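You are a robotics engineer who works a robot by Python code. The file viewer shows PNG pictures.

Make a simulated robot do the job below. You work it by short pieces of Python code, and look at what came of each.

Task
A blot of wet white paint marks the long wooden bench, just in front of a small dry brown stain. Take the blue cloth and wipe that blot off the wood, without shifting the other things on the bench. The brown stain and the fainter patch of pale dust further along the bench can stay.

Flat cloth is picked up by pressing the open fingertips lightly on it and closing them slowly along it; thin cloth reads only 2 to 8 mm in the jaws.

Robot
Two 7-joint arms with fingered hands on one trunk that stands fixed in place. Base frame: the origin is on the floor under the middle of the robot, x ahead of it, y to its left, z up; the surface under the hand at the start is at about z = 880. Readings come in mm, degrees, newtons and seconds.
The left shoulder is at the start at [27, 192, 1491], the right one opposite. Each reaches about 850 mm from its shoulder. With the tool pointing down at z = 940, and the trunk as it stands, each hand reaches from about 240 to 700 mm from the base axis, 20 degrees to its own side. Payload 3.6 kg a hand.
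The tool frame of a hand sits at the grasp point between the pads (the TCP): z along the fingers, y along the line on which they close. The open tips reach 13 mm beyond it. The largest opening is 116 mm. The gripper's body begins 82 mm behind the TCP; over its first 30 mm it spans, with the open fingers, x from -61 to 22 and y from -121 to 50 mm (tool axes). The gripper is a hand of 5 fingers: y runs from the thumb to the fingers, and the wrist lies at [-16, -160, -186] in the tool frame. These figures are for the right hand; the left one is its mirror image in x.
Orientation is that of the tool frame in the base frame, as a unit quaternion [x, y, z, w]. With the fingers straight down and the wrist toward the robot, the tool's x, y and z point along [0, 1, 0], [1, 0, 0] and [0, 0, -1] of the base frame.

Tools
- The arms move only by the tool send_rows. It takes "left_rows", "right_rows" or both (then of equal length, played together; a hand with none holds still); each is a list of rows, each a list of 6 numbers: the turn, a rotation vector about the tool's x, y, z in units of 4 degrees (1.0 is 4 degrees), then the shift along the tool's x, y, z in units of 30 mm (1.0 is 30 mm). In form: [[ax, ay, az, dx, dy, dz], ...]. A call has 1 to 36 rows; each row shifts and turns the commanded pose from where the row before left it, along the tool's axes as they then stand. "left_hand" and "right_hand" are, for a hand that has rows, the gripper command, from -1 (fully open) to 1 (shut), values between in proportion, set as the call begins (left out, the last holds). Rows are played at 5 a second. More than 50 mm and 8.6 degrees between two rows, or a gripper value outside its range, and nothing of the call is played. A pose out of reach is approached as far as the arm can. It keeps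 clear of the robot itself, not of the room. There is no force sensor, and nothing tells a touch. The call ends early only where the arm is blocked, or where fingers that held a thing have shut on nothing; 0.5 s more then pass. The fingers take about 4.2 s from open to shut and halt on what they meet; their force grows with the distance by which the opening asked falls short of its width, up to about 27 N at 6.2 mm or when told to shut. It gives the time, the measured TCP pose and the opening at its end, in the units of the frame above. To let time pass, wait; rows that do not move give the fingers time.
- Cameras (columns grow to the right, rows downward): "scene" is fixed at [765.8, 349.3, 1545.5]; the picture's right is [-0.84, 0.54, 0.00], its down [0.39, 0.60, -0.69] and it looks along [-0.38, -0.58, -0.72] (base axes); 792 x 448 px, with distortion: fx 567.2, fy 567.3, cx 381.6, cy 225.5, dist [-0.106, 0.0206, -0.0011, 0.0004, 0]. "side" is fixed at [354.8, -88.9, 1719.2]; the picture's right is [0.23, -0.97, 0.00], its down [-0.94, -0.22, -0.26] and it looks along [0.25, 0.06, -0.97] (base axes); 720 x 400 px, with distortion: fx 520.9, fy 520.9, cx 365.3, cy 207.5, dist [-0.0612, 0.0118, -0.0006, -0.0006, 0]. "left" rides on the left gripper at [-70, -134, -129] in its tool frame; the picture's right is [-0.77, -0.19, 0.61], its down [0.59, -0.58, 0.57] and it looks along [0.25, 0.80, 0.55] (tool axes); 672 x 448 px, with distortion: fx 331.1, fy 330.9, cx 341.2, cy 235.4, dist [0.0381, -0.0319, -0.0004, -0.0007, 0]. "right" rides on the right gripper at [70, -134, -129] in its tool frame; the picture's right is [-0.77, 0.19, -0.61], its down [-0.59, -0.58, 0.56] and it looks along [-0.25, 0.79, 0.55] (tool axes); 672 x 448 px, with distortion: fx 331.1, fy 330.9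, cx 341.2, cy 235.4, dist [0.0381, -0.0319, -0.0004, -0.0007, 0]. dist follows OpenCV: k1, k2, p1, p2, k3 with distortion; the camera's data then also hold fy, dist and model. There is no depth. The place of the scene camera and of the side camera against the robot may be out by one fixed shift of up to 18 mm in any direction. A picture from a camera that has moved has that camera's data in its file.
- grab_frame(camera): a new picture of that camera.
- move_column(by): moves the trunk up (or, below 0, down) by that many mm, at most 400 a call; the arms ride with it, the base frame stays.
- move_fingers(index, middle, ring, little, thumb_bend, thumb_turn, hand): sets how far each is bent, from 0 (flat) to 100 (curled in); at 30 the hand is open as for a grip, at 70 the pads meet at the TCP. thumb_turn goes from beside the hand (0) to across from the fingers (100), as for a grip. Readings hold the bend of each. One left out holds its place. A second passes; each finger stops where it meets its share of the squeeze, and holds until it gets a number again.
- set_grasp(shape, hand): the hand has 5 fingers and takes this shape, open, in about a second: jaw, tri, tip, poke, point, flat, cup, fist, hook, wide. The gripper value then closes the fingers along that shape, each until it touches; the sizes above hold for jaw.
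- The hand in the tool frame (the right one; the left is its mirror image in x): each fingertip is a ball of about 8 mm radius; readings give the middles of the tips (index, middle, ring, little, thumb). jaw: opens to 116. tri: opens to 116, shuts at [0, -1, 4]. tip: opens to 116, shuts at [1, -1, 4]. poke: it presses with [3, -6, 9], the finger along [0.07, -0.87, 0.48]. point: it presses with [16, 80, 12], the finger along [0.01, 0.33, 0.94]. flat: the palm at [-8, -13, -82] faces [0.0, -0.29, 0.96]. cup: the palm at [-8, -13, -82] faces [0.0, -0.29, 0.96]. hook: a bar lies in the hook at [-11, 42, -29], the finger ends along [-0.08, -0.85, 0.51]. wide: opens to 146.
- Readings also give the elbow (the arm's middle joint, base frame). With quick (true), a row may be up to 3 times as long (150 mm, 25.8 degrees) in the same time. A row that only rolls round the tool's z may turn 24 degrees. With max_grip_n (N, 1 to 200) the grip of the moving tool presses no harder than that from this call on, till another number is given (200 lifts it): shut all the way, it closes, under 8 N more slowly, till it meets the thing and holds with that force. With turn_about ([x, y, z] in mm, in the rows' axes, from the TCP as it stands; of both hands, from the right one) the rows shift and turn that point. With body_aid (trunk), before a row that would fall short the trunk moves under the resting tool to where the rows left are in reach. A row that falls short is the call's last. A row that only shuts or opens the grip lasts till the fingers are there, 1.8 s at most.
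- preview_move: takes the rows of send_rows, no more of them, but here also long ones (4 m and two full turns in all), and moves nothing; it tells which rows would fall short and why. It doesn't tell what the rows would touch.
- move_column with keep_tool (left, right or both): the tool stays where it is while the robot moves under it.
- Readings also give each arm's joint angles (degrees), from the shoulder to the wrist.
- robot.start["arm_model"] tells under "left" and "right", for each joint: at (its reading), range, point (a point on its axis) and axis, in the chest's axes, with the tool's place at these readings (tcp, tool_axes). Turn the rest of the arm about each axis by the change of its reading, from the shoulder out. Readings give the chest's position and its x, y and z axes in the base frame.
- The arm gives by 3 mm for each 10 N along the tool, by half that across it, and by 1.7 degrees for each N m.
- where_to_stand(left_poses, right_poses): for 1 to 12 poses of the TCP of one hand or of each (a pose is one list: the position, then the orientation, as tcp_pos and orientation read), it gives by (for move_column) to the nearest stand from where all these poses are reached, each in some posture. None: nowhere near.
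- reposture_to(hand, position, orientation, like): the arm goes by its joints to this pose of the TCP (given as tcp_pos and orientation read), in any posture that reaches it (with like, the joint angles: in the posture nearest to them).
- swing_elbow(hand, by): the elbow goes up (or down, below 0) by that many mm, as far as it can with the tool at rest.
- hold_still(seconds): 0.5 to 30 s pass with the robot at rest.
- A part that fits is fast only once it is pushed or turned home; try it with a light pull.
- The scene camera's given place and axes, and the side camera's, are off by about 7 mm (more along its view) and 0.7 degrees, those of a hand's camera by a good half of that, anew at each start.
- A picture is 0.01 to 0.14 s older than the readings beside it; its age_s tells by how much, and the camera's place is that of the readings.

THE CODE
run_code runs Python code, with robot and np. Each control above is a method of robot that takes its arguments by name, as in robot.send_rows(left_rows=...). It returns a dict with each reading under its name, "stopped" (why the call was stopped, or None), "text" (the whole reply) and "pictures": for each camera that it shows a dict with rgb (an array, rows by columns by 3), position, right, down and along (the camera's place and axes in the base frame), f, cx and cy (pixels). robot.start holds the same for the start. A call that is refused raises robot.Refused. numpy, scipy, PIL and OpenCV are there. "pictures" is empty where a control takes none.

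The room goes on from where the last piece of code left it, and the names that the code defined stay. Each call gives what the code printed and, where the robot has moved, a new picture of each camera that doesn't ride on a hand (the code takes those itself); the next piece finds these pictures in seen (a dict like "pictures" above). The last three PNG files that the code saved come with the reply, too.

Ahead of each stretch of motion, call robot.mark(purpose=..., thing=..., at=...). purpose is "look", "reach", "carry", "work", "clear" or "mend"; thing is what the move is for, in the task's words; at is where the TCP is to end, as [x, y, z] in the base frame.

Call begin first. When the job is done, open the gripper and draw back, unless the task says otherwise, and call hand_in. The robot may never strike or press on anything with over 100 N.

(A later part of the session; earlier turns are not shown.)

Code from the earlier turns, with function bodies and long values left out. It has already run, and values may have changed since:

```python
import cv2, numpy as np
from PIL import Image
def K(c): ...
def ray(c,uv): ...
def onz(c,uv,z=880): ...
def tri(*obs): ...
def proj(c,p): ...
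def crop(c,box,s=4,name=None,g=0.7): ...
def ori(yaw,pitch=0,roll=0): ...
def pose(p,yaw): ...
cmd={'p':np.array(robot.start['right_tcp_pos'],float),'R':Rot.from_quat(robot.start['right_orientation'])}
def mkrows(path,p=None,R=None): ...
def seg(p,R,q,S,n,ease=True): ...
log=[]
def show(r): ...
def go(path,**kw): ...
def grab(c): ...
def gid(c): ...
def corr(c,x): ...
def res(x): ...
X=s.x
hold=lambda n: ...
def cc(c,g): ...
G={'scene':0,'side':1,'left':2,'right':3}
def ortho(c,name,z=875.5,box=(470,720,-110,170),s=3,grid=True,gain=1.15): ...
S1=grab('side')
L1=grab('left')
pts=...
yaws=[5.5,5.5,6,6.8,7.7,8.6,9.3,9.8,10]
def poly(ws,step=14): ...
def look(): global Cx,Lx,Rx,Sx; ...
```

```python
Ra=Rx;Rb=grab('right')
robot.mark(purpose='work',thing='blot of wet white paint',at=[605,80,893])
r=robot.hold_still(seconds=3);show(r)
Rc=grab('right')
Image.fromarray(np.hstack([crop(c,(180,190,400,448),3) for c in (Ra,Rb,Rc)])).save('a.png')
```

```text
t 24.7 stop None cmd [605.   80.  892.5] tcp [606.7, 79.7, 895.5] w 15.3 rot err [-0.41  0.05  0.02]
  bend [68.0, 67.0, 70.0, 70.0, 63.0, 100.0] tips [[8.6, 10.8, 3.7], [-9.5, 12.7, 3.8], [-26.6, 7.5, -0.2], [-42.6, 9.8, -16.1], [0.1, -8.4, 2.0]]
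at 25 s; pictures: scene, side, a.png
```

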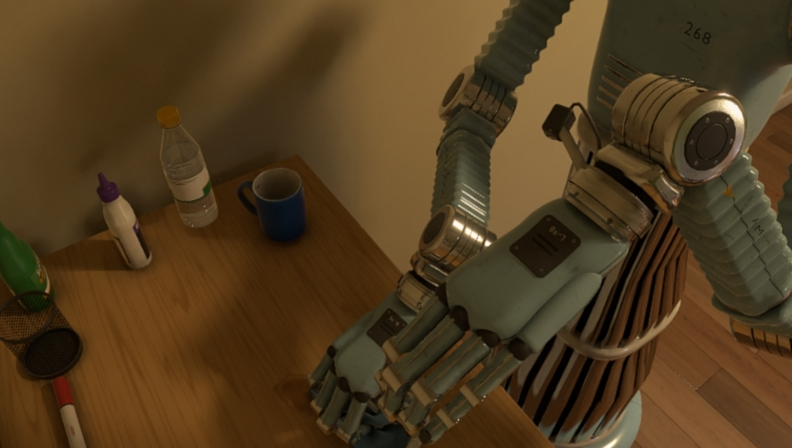

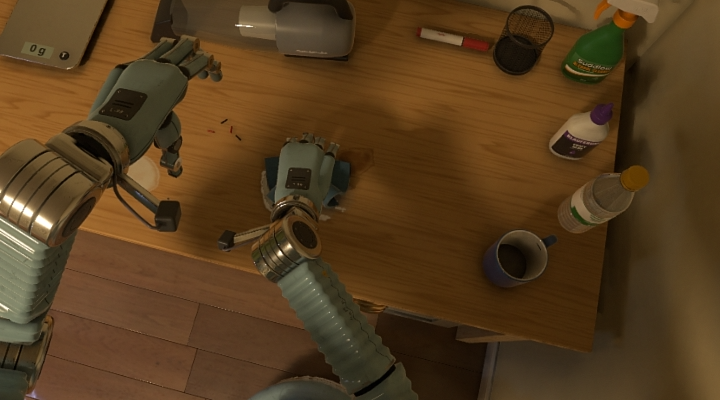

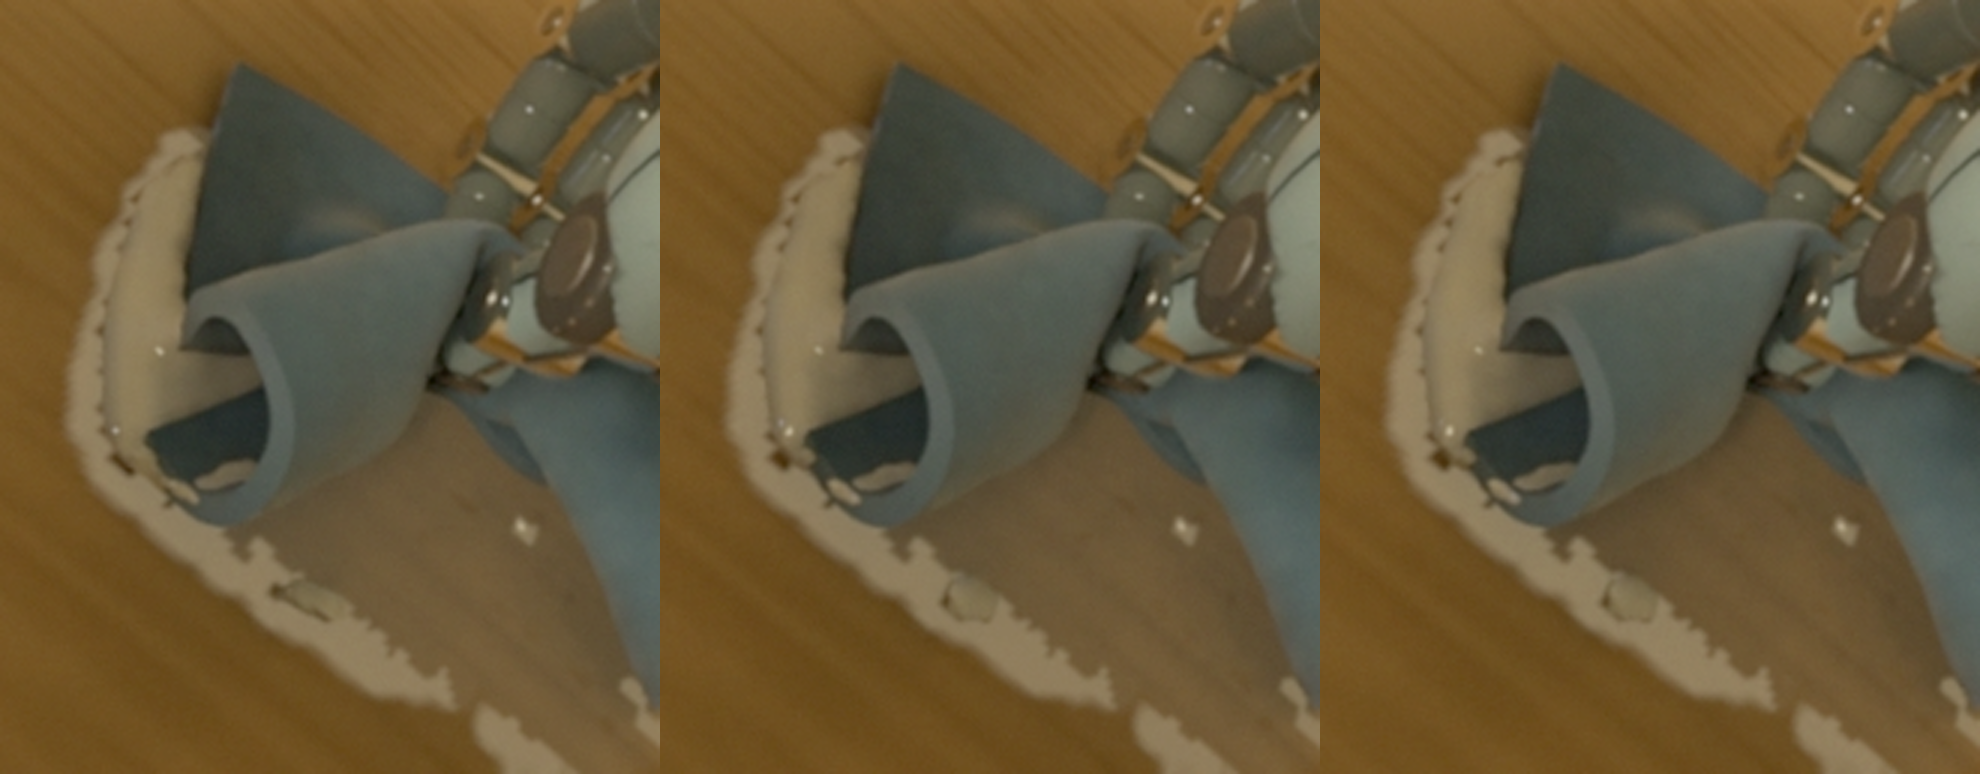

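```python
robot.mark(purpose='work',thing='blot of wet white paint',at=[540,150,893])
pts=[(605,79,900),(605,79,914),(603,83,929),(597,94,940),(588,111,944),(577,129,944),(566,145,943),(558,155,940),(553,159,935)]
yaws=[10,10,12,17,23,29,35,39,40]
path=[(p,ori(y)) for p,y in zip(pts,yaws)]
pv=robot.preview_move(right_rows=mkrows(path))['text'];print(pv)
if pv.startswith('every'):
    r=go(path);look()
```

```text
every row is in reach
right fingertips at the last pose, as now bent (base frame): [[555.0, 173.0, 930.0], [568.0, 159.0, 929.0], [576.0, 143.0, 934.0], [588.0, 132.0, 950.0], [546.0, 153.0, 932.0]]
t 26.8 stop None cmd [553. 159. 935.] tcp [552.2, 160.1, 934.0] w 14.8 rot err [0.3  0.11 0.16]
  bend [68.0, 68.0, 70.0, 70.0, 63.0, 100.0] tips [[8.6, 10.8, 3.7], [-10.6, 11.5, 4.0], [-26.6, 7.5, -0.2], [-42.6, 9.8, -16.1], [2.1, -7.6, 1.8]]
at 28 s; pictures: scene, side, a.png, b.png, c.png
```

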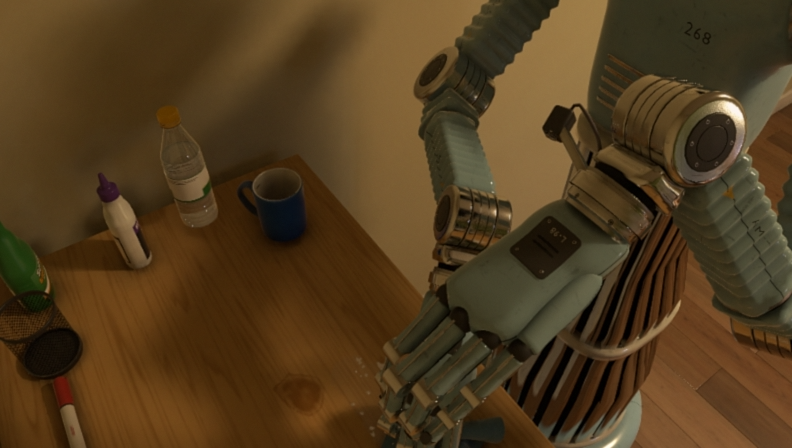

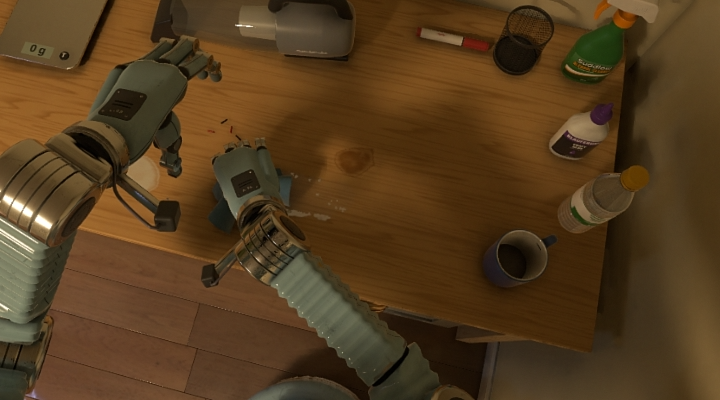

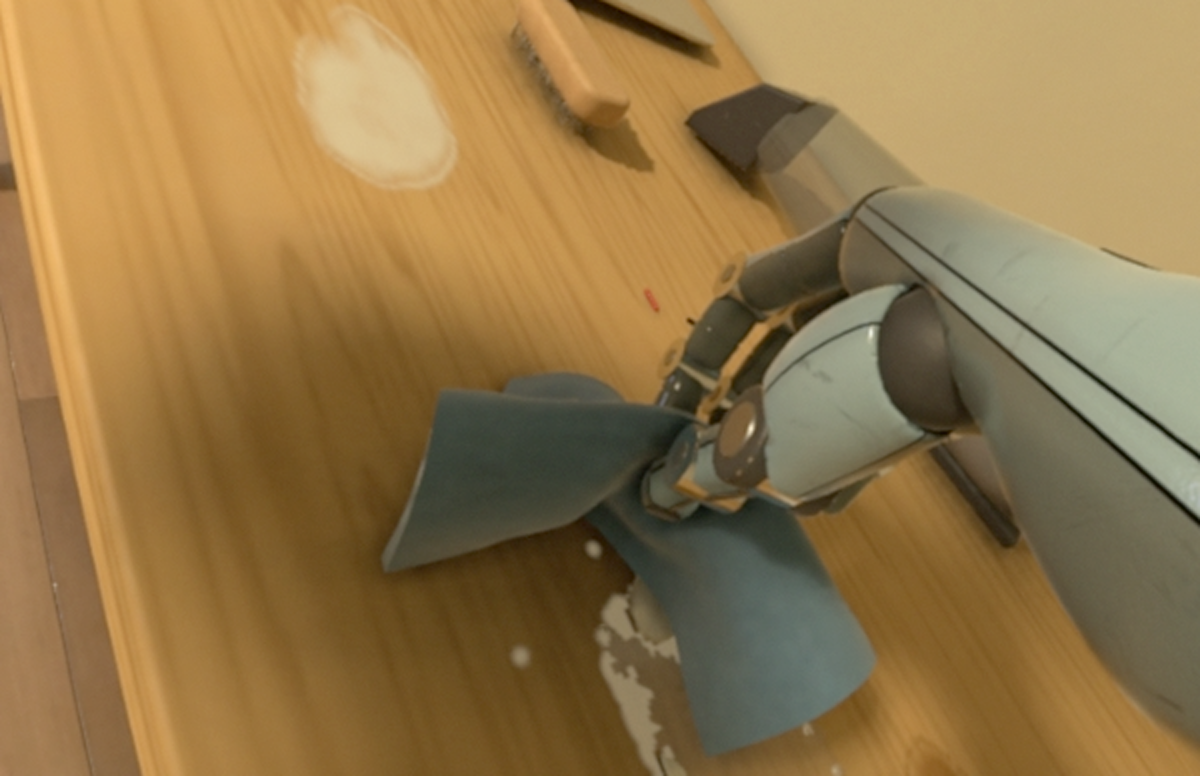

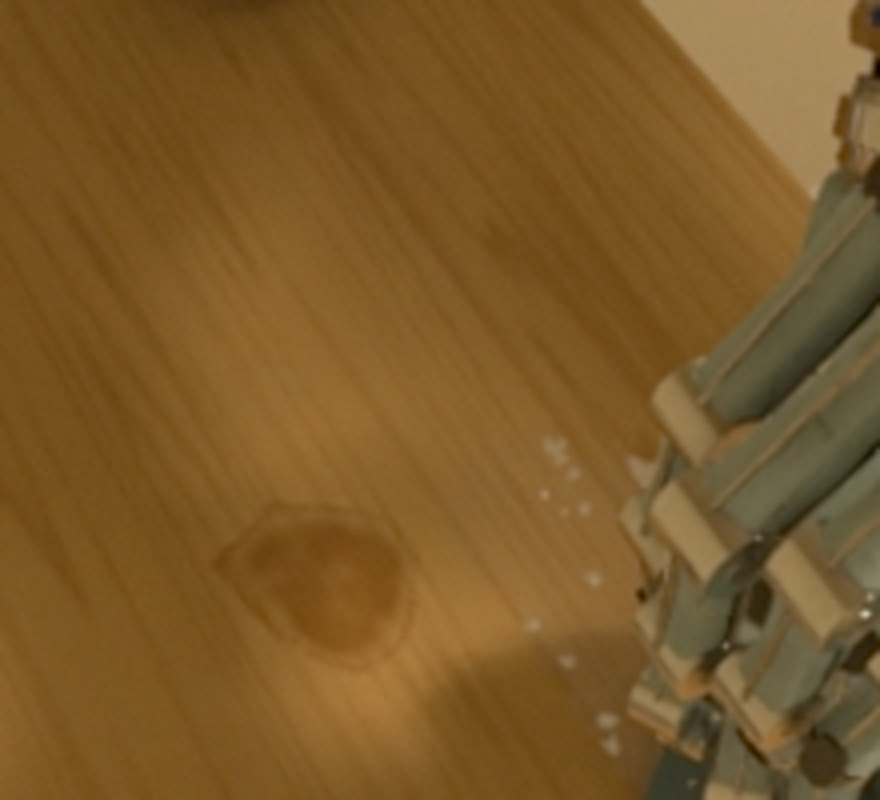

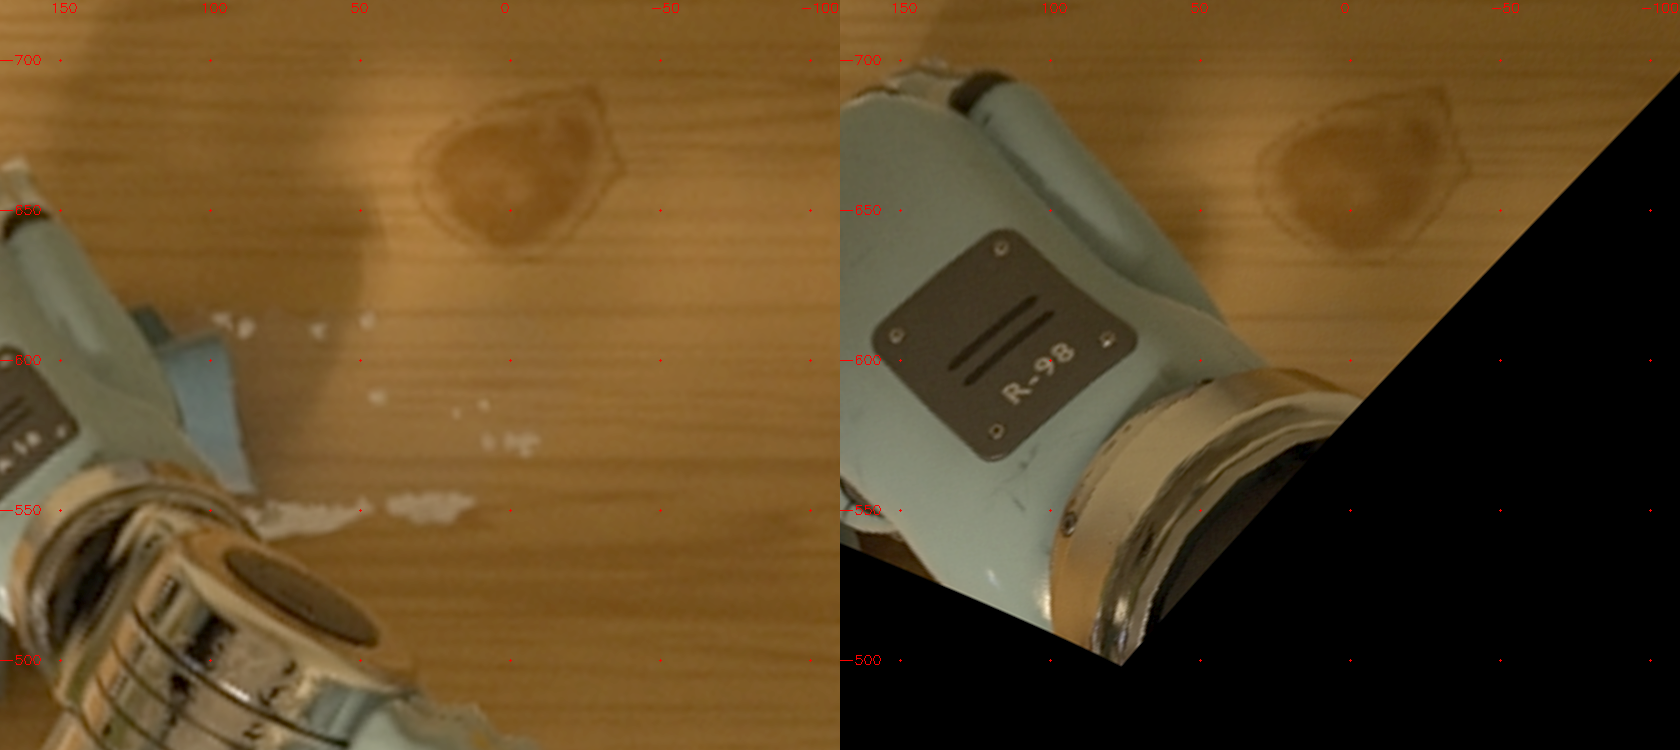

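```python
BOX=(450,700,-50,230)
Rx=grab('right');Sx=grab('side')
Image.fromarray(np.hstack([ortho(Rx,'right',box=BOX),ortho(Sx,'side',box=BOX)])).save('c.png')
```

```text
at 28 s; pictures: c.png
```

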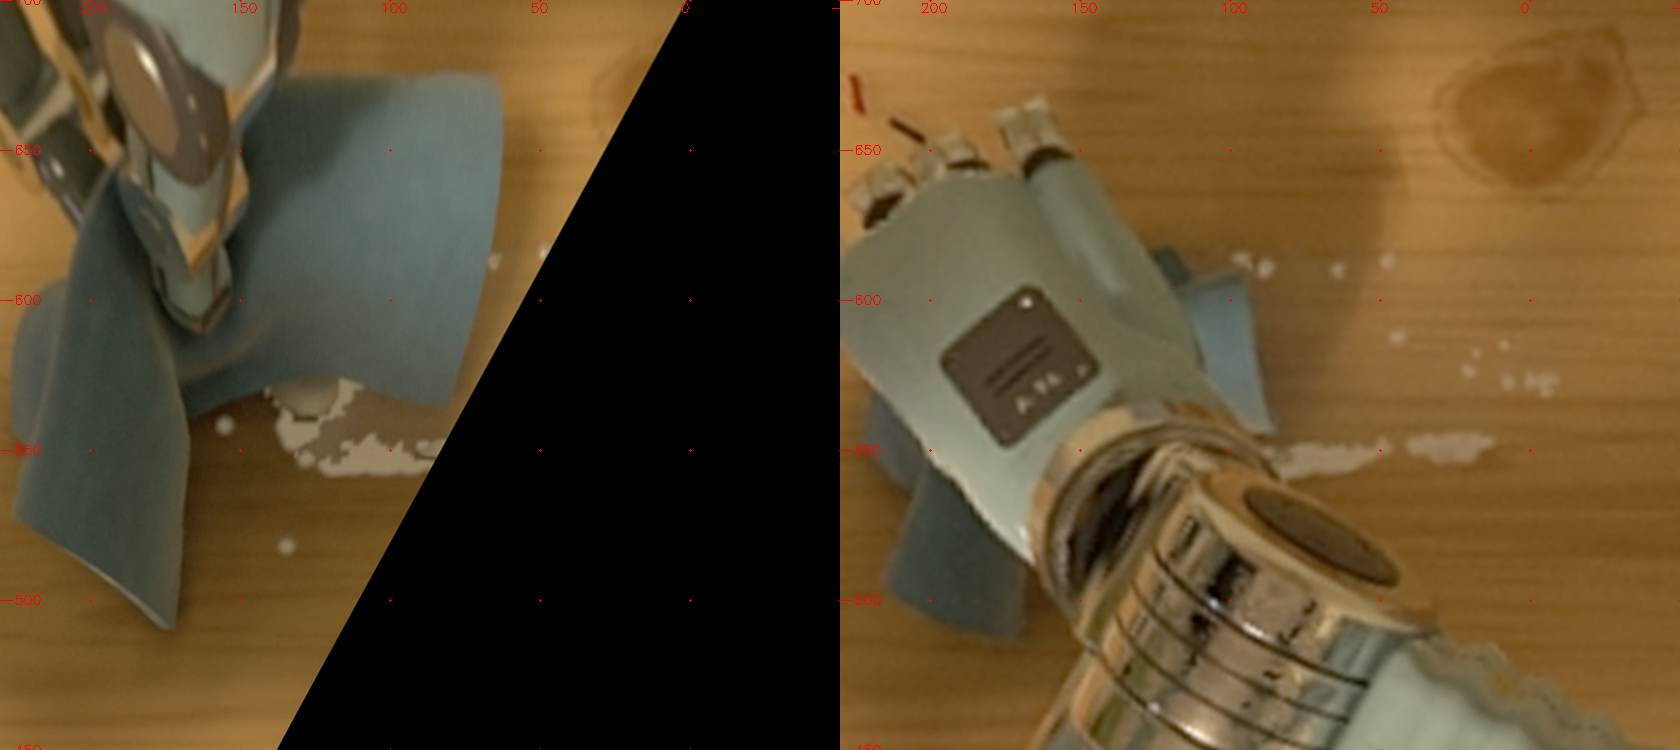

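```python
robot.mark(purpose='work',thing='blot of wet white paint',at=[541,147,893])
Rw=cmd['R']
r=go([(p,Rw) for p in [(552,158,926),(550,156,916),(547,153,907),(544,150,900),(542,148,895),(541,147,892.5)]])
r=robot.hold_still(seconds=2);show(r)
def look():
    global Sx,Lx,Rx,Cx
    Sx,Lx,Rx,Cx=[grab(k) for k in ['side','left','right','scene']]
    crop(Rx,(0,60,600,448),2,'a.png');crop(Lx,(372,198,672,448),3,'b.png')
    Image.fromarray(np.hstack([ortho(Rx,'right',box=BOX),ortho(Sx,'side',box=BOX)])).save('c.png')
look()
```

```text
t 29.6 stop None cmd [541.  147.  892.5] tcp [541.8, 148.6, 896.3] w 15.0 rot err [-0.16  0.2  -0.2 ]
  bend [68.0, 68.0, 70.0, 70.0, 63.0, 100.0] tips [[9.9, 11.7, 3.5], [-10.6, 11.5, 4.0], [-26.6, 7.5, -0.2], [-42.6, 9.8, -16.1], [1.9, -7.1, 1.7]]
t 31.8 stop None cmd [541.  147.  892.5] tcp [541.3, 148.2, 896.5] w 15.0 rot err [-0.1   0.05 -0.35]
  bend [68.0, 68.0, 70.0, 70.0, 63.0, 100.0] tips [[9.9, 11.7, 3.5], [-10.6, 12.2, 3.6], [-26.6, 7.5, -0.2], [-42.6, 9.8, -16.1], [1.9, -7.1, 1.7]]
at 34 s; pictures: scene, side, a.png, b.png, c.png
```

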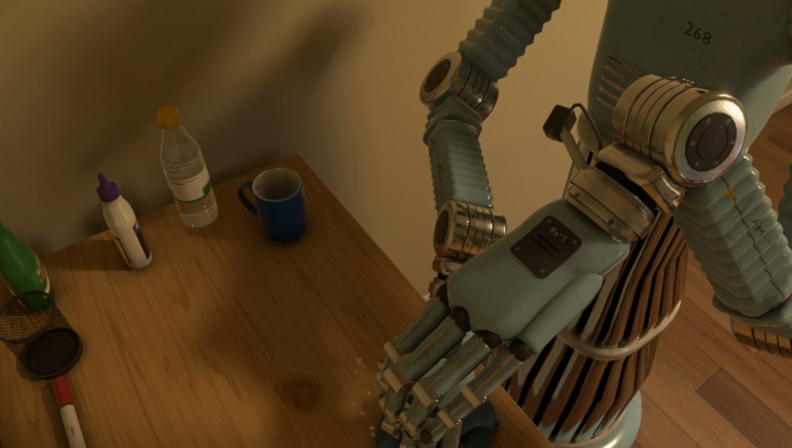

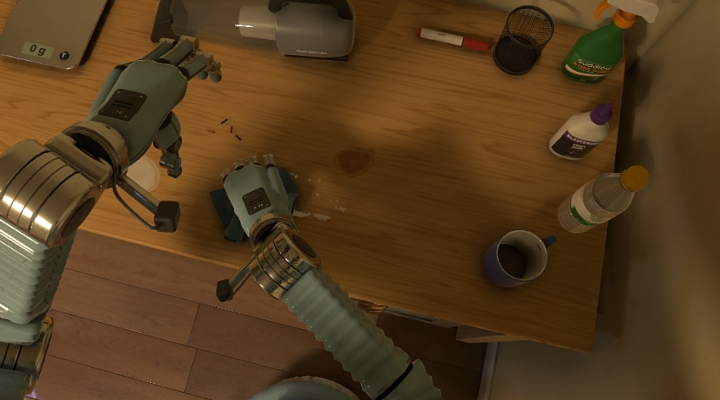

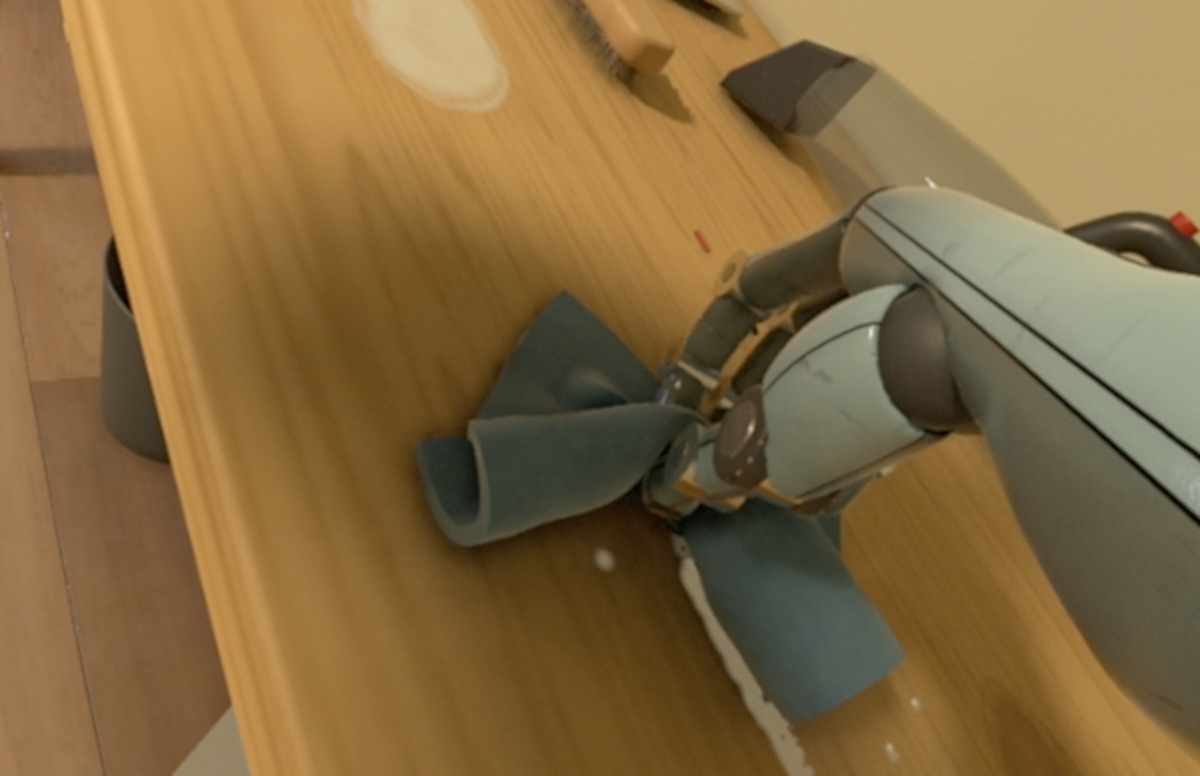

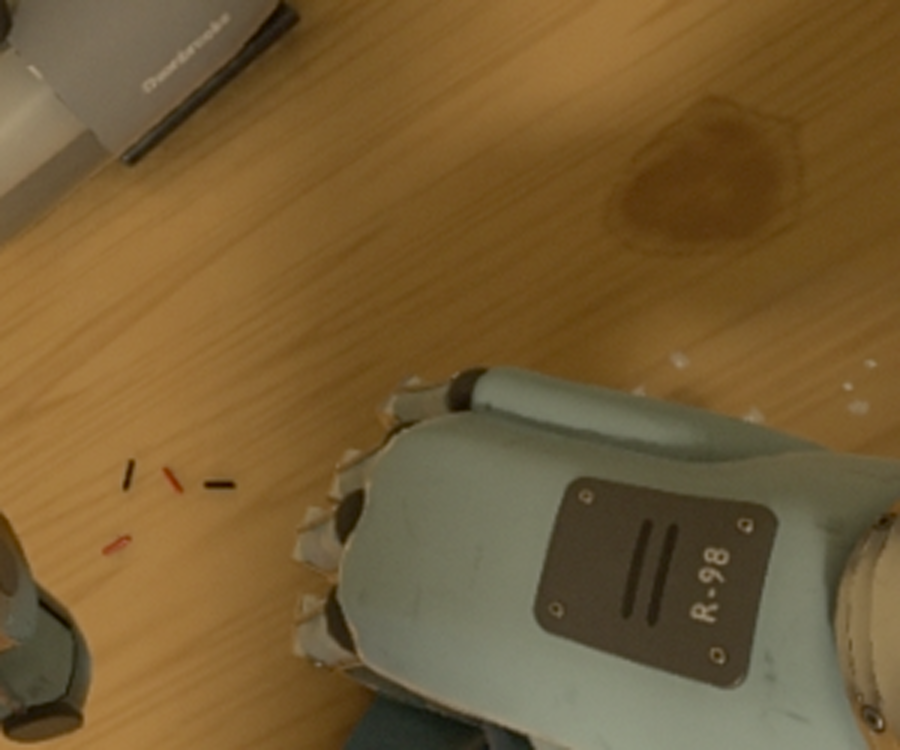

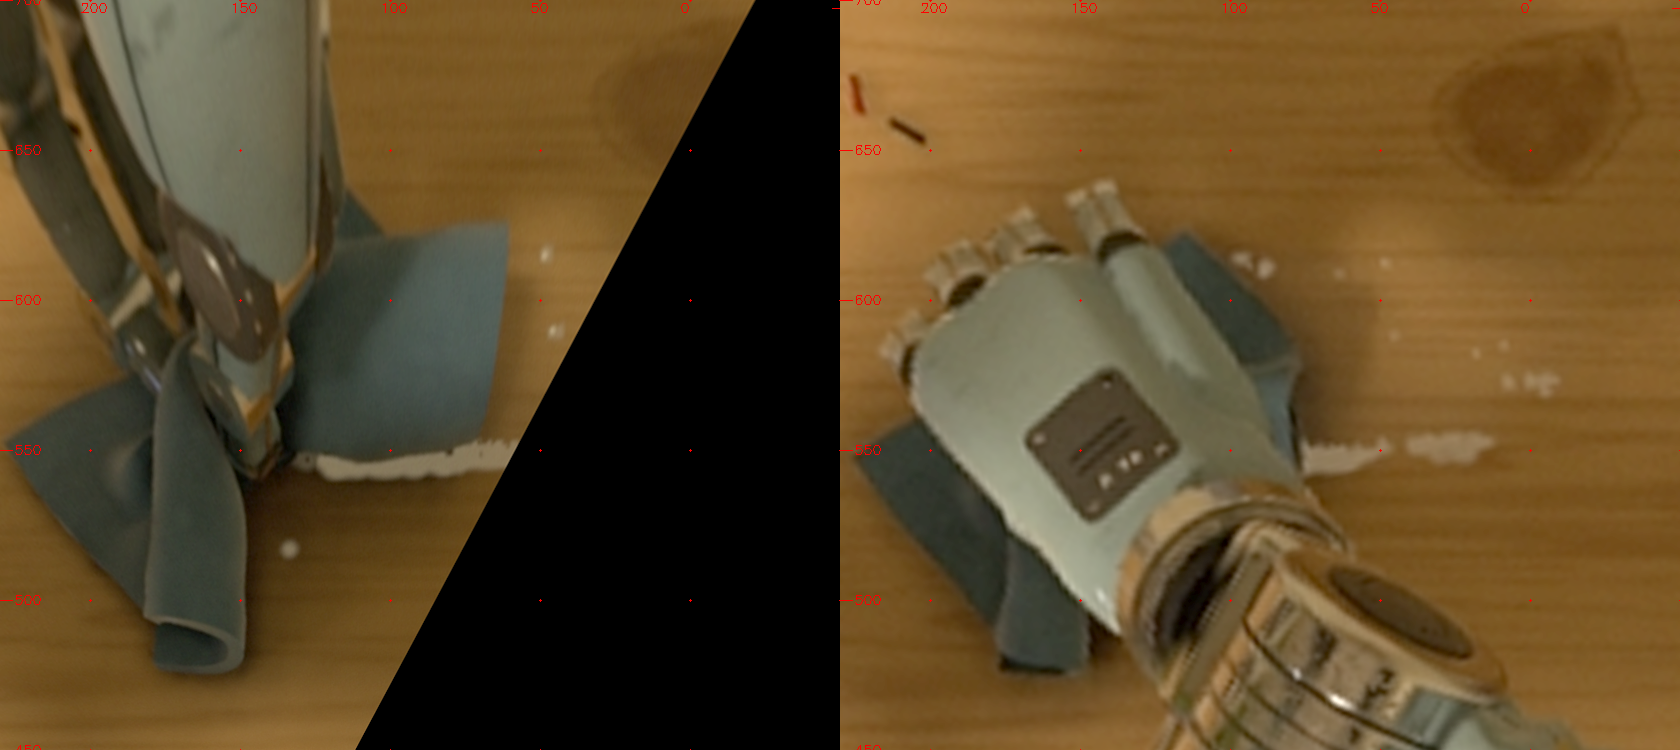

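```python
robot.mark(purpose='work',thing='blot of wet white paint',at=[548,45,893])
r=go(poly([(541,140,893),(544,100,893),(548,45,893)],9))
look()
```

```text
t 37.5 stop None cmd [548.  45. 893.] tcp [548.3, 47.9, 896.3] w 15.0 rot err [-0.16  0.2  -0.35]
  bend [68.0, 68.0, 70.0, 70.0, 63.0, 100.0] tips [[9.9, 11.7, 3.5], [-10.6, 12.2, 3.6], [-26.6, 7.5, -0.2], [-42.6, 9.8, -16.1], [1.9, -7.1, 1.7]]
at 38 s; pictures: scene, side, a.png, b.png, c.png
```

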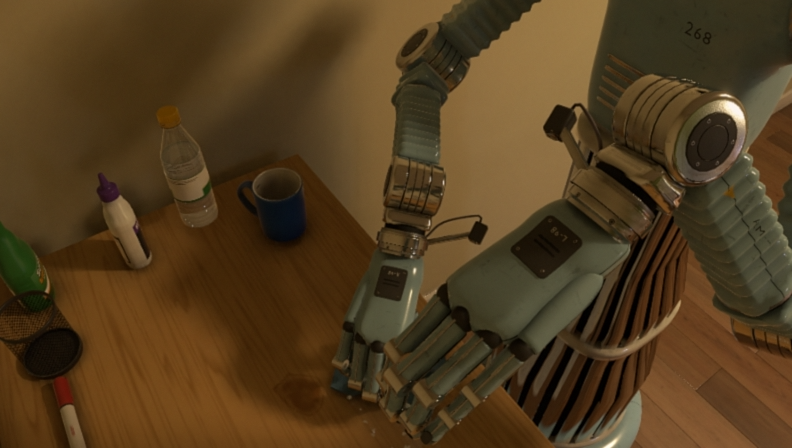

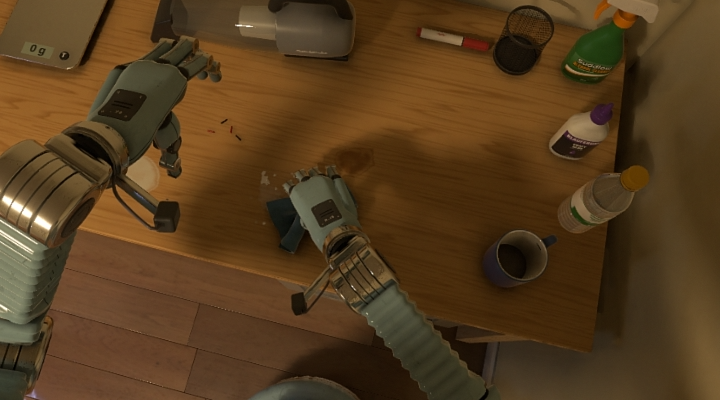

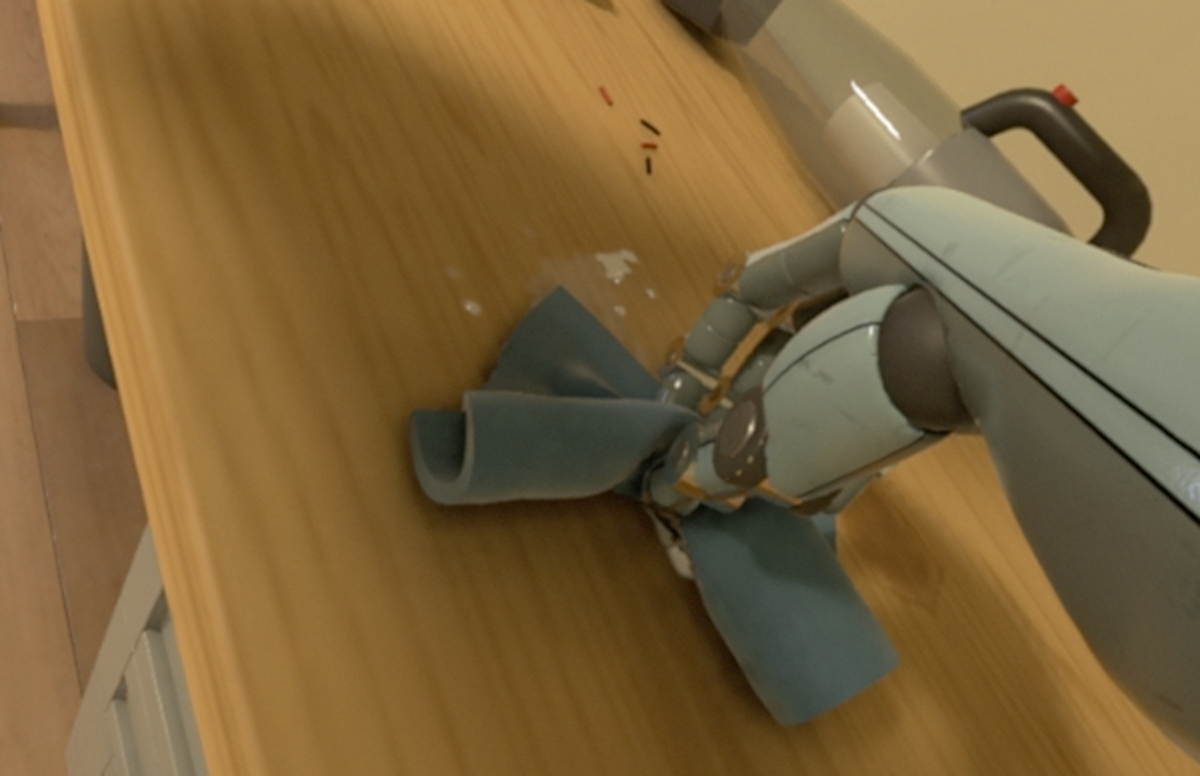

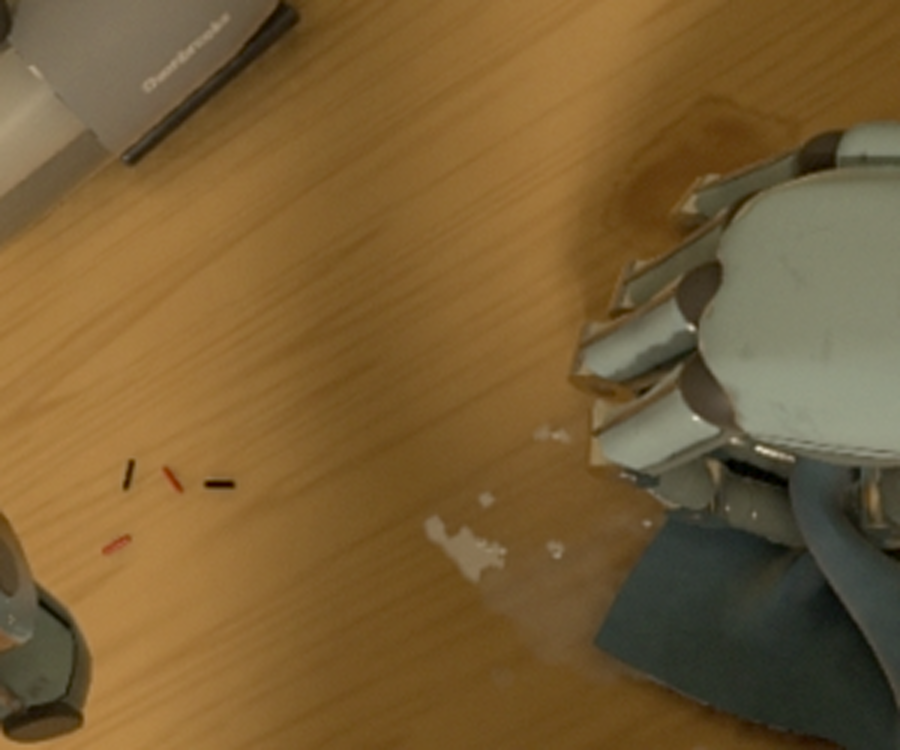

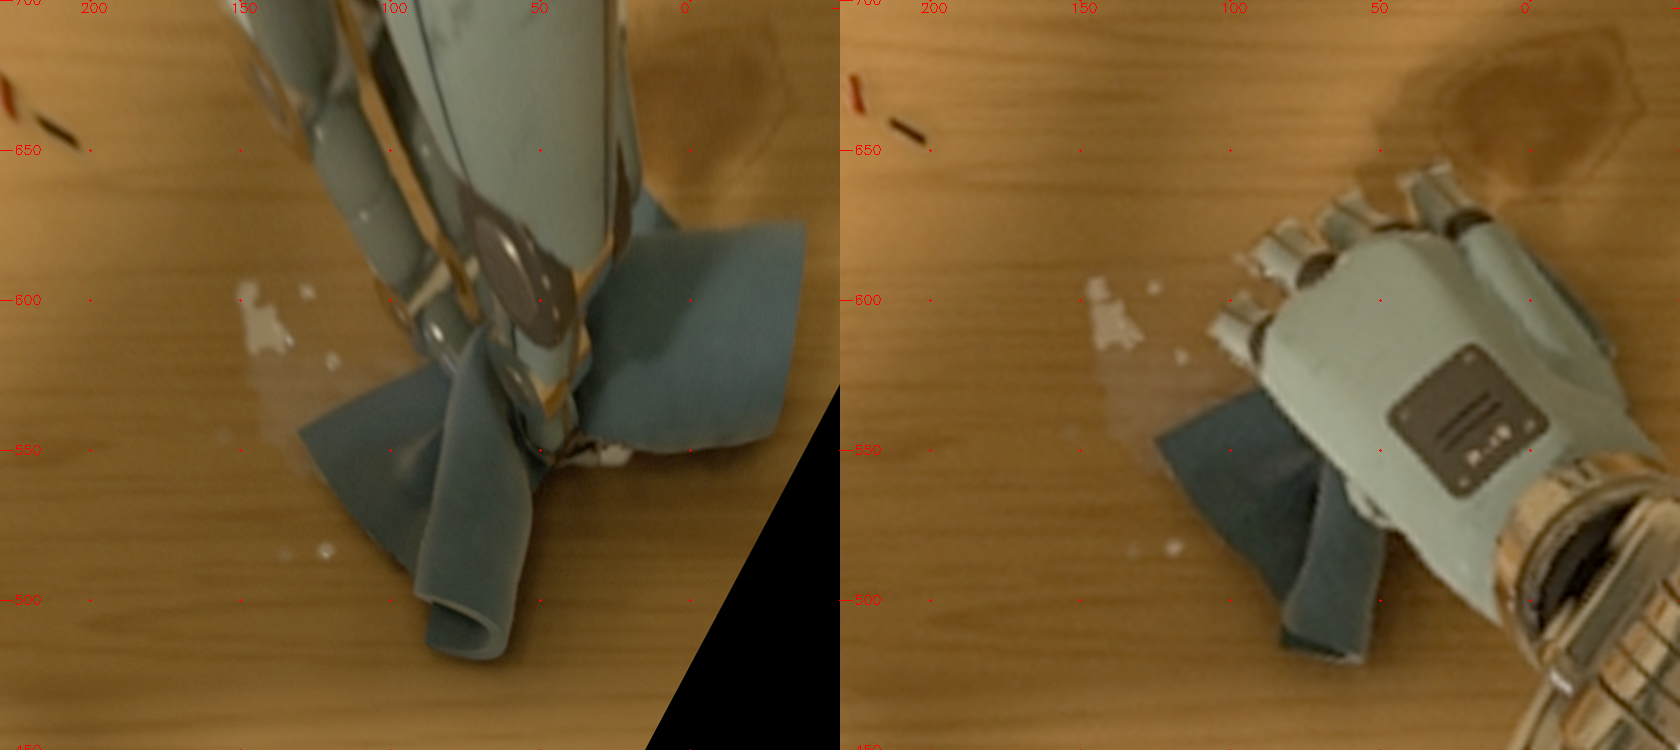

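```python
robot.mark(purpose='work',thing='blot of wet white paint',at=[598,132,893])
path=poly([(552,-22,893),(556,-31,893),(564,-37,893),(574,-39,893),(584,-37,893),(592,-30,893),(597,-21,893),(598,132,893)],10.5)
print(len(path),robot.preview_move(right_rows=mkrows(path))['text'])
r=go(path)
look()
```

```text
29 every row is in reach
right fingertips at the last pose, as now bent (base frame): [[600.0, 147.0, 888.0], [613.0, 131.0, 888.0], [621.0, 116.0, 892.0], [632.0, 106.0, 908.0], [590.0, 129.0, 890.0]]
t 44.7 stop None cmd [598. 132. 893.] tcp [597.4, 131.7, 896.4] w 15.0 rot err [ 0.   0.  -0.2]
  bend [68.0, 68.0, 70.0, 70.0, 63.0, 100.0] tips [[9.9, 11.7, 3.5], [-10.9, 10.7, 4.3], [-26.6, 7.5, -0.2], [-42.6, 9.8, -16.1], [1.9, -7.1, 1.7]]
at 45 s; pictures: scene, side, a.png, b.png, c.png
```

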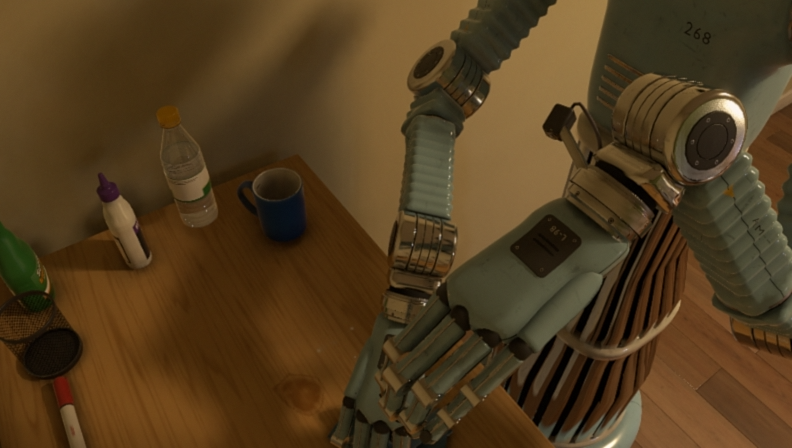

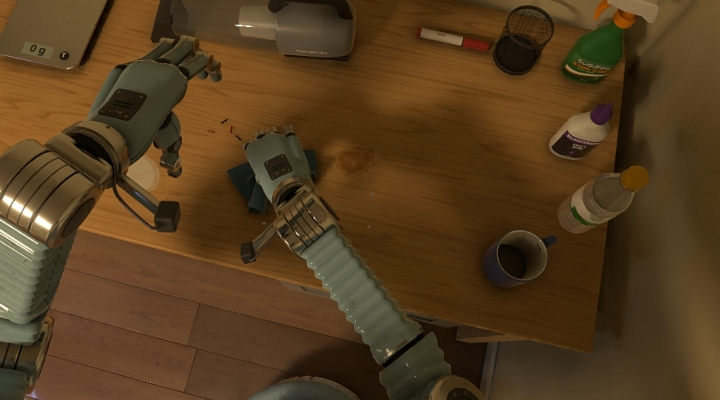

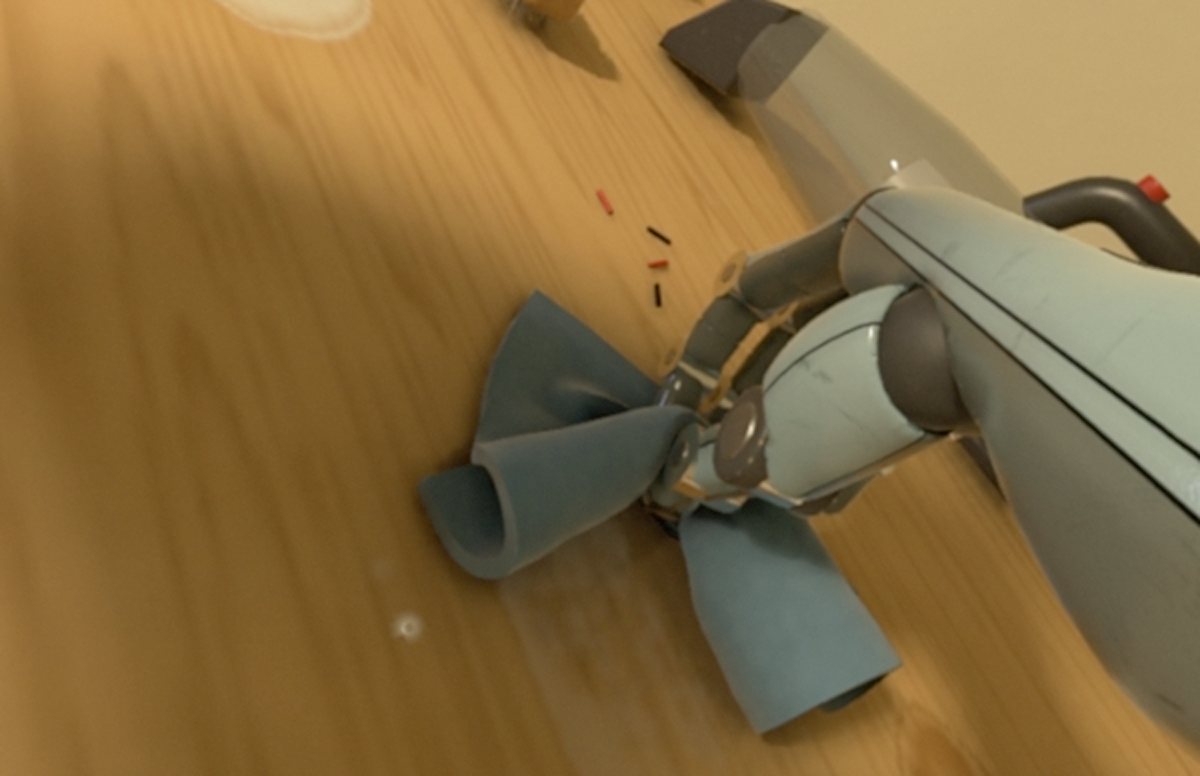

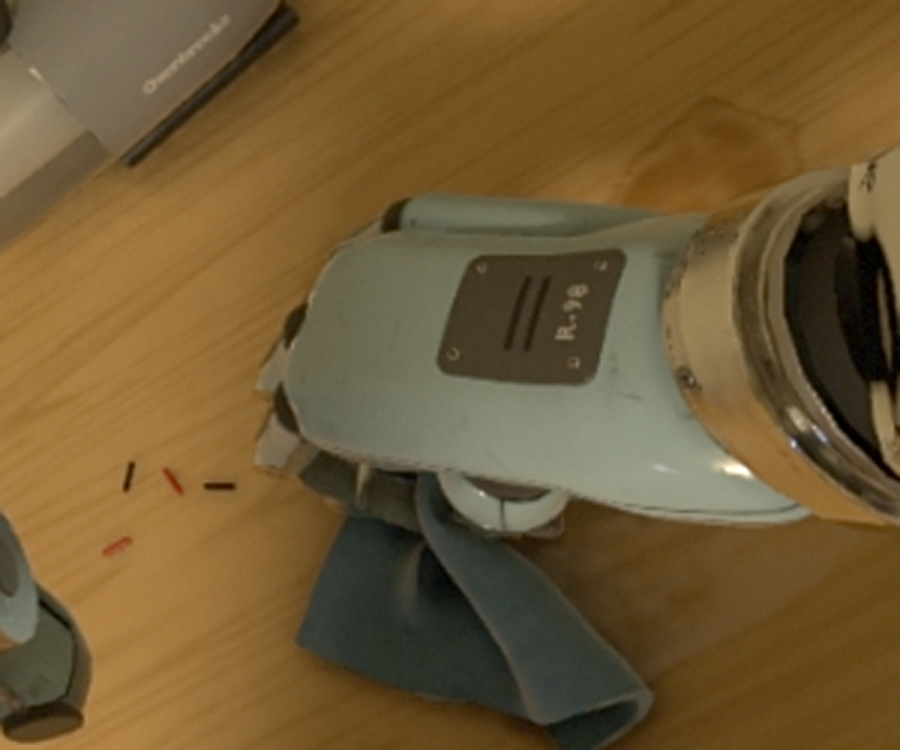

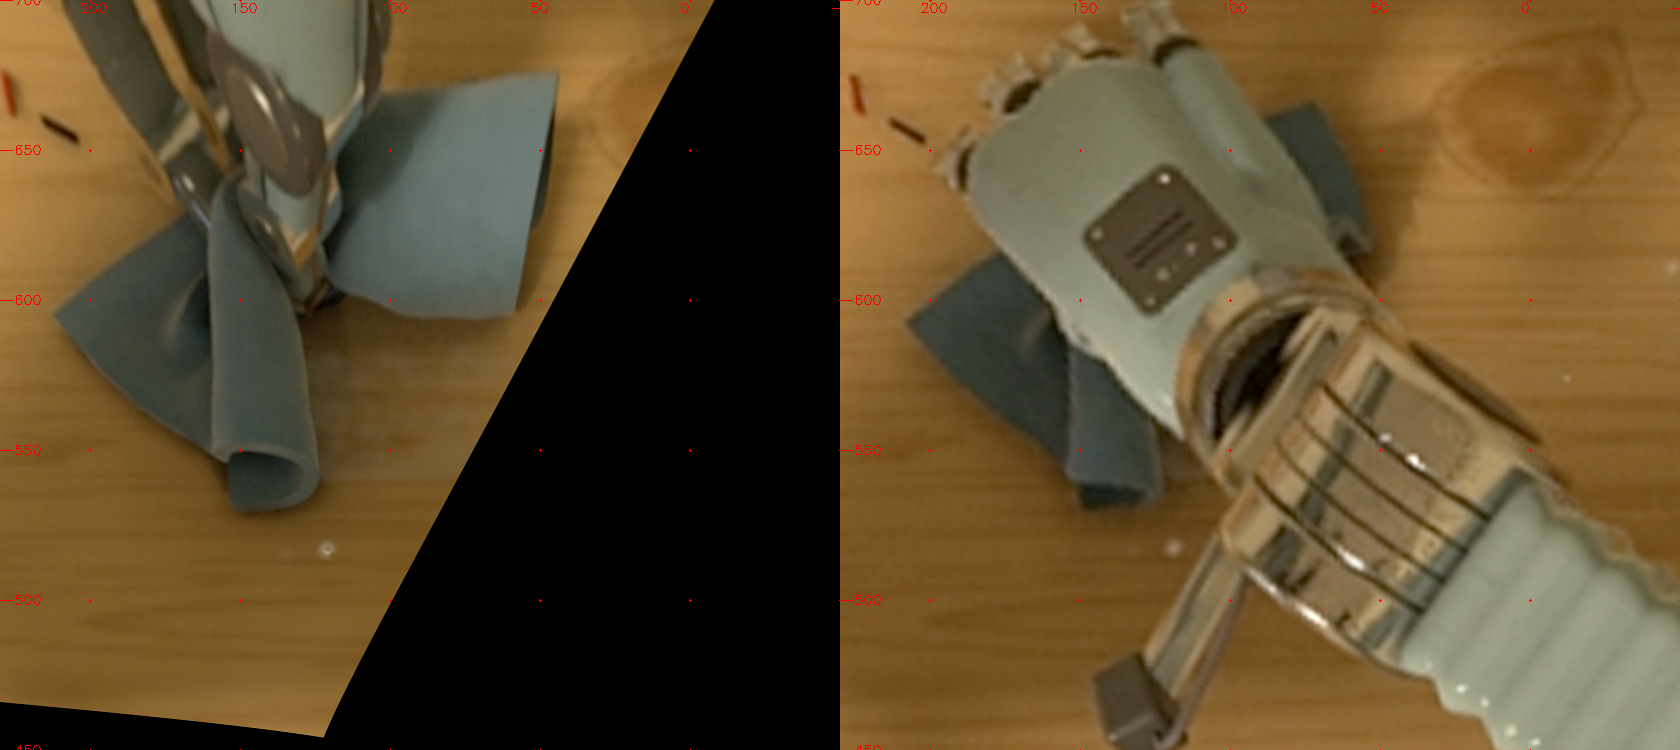

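```python
print([l['right_elbow'] for l in log[-4:]])
robot.mark(purpose='work',thing='blot of wet white paint',at=[535,-85,893])
path=poly([(592,143,893),(580,149,893),(556,148,893),(541,139,893),(533,125,893),(531,100,893),(542,20,893),(535,-85,893)],11.5)
n=len(path);path=[(p,ori(40-15*np.clip((i-12)/(n-13),0,1))) for i,(p,_) in enumerate(path)]
print(len(path),robot.preview_move(right_rows=mkrows(path))['text'])
r=go(path);print(r['right_elbow'])
BOX=(450,700,-110,230)
look()
```

```text
[[262.9, -202.5, 1088.4], [259.3, -201.3, 1089.0], [247.2, -289.5, 1097.9], [290.2, -193.4, 1120.0]]
32 every row is in reach
right fingertips at the last pose, as now bent (base frame): [[541.0, -72.0, 888.0], [549.0, -90.0, 888.0], [553.0, -106.0, 892.0], [561.0, -120.0, 908.0], [527.0, -87.0, 890.0]]
t 51.9 stop None cmd [535. -85. 893.] tcp [534.3, -82.1, 896.7] w 15.1 rot err [-0.35  0.09 -0.48]
  bend [68.0, 67.0, 70.0, 70.0, 63.0, 100.0] tips [[9.9, 11.7, 3.5], [-10.9, 11.4, 3.9], [-26.6, 7.5, -0.2], [-42.6, 9.8, -16.1], [1.6, -7.2, 2.3]]
[182.8, -362.9, 1094.7]
at 53 s; pictures: scene, side, a.png, b.png
```

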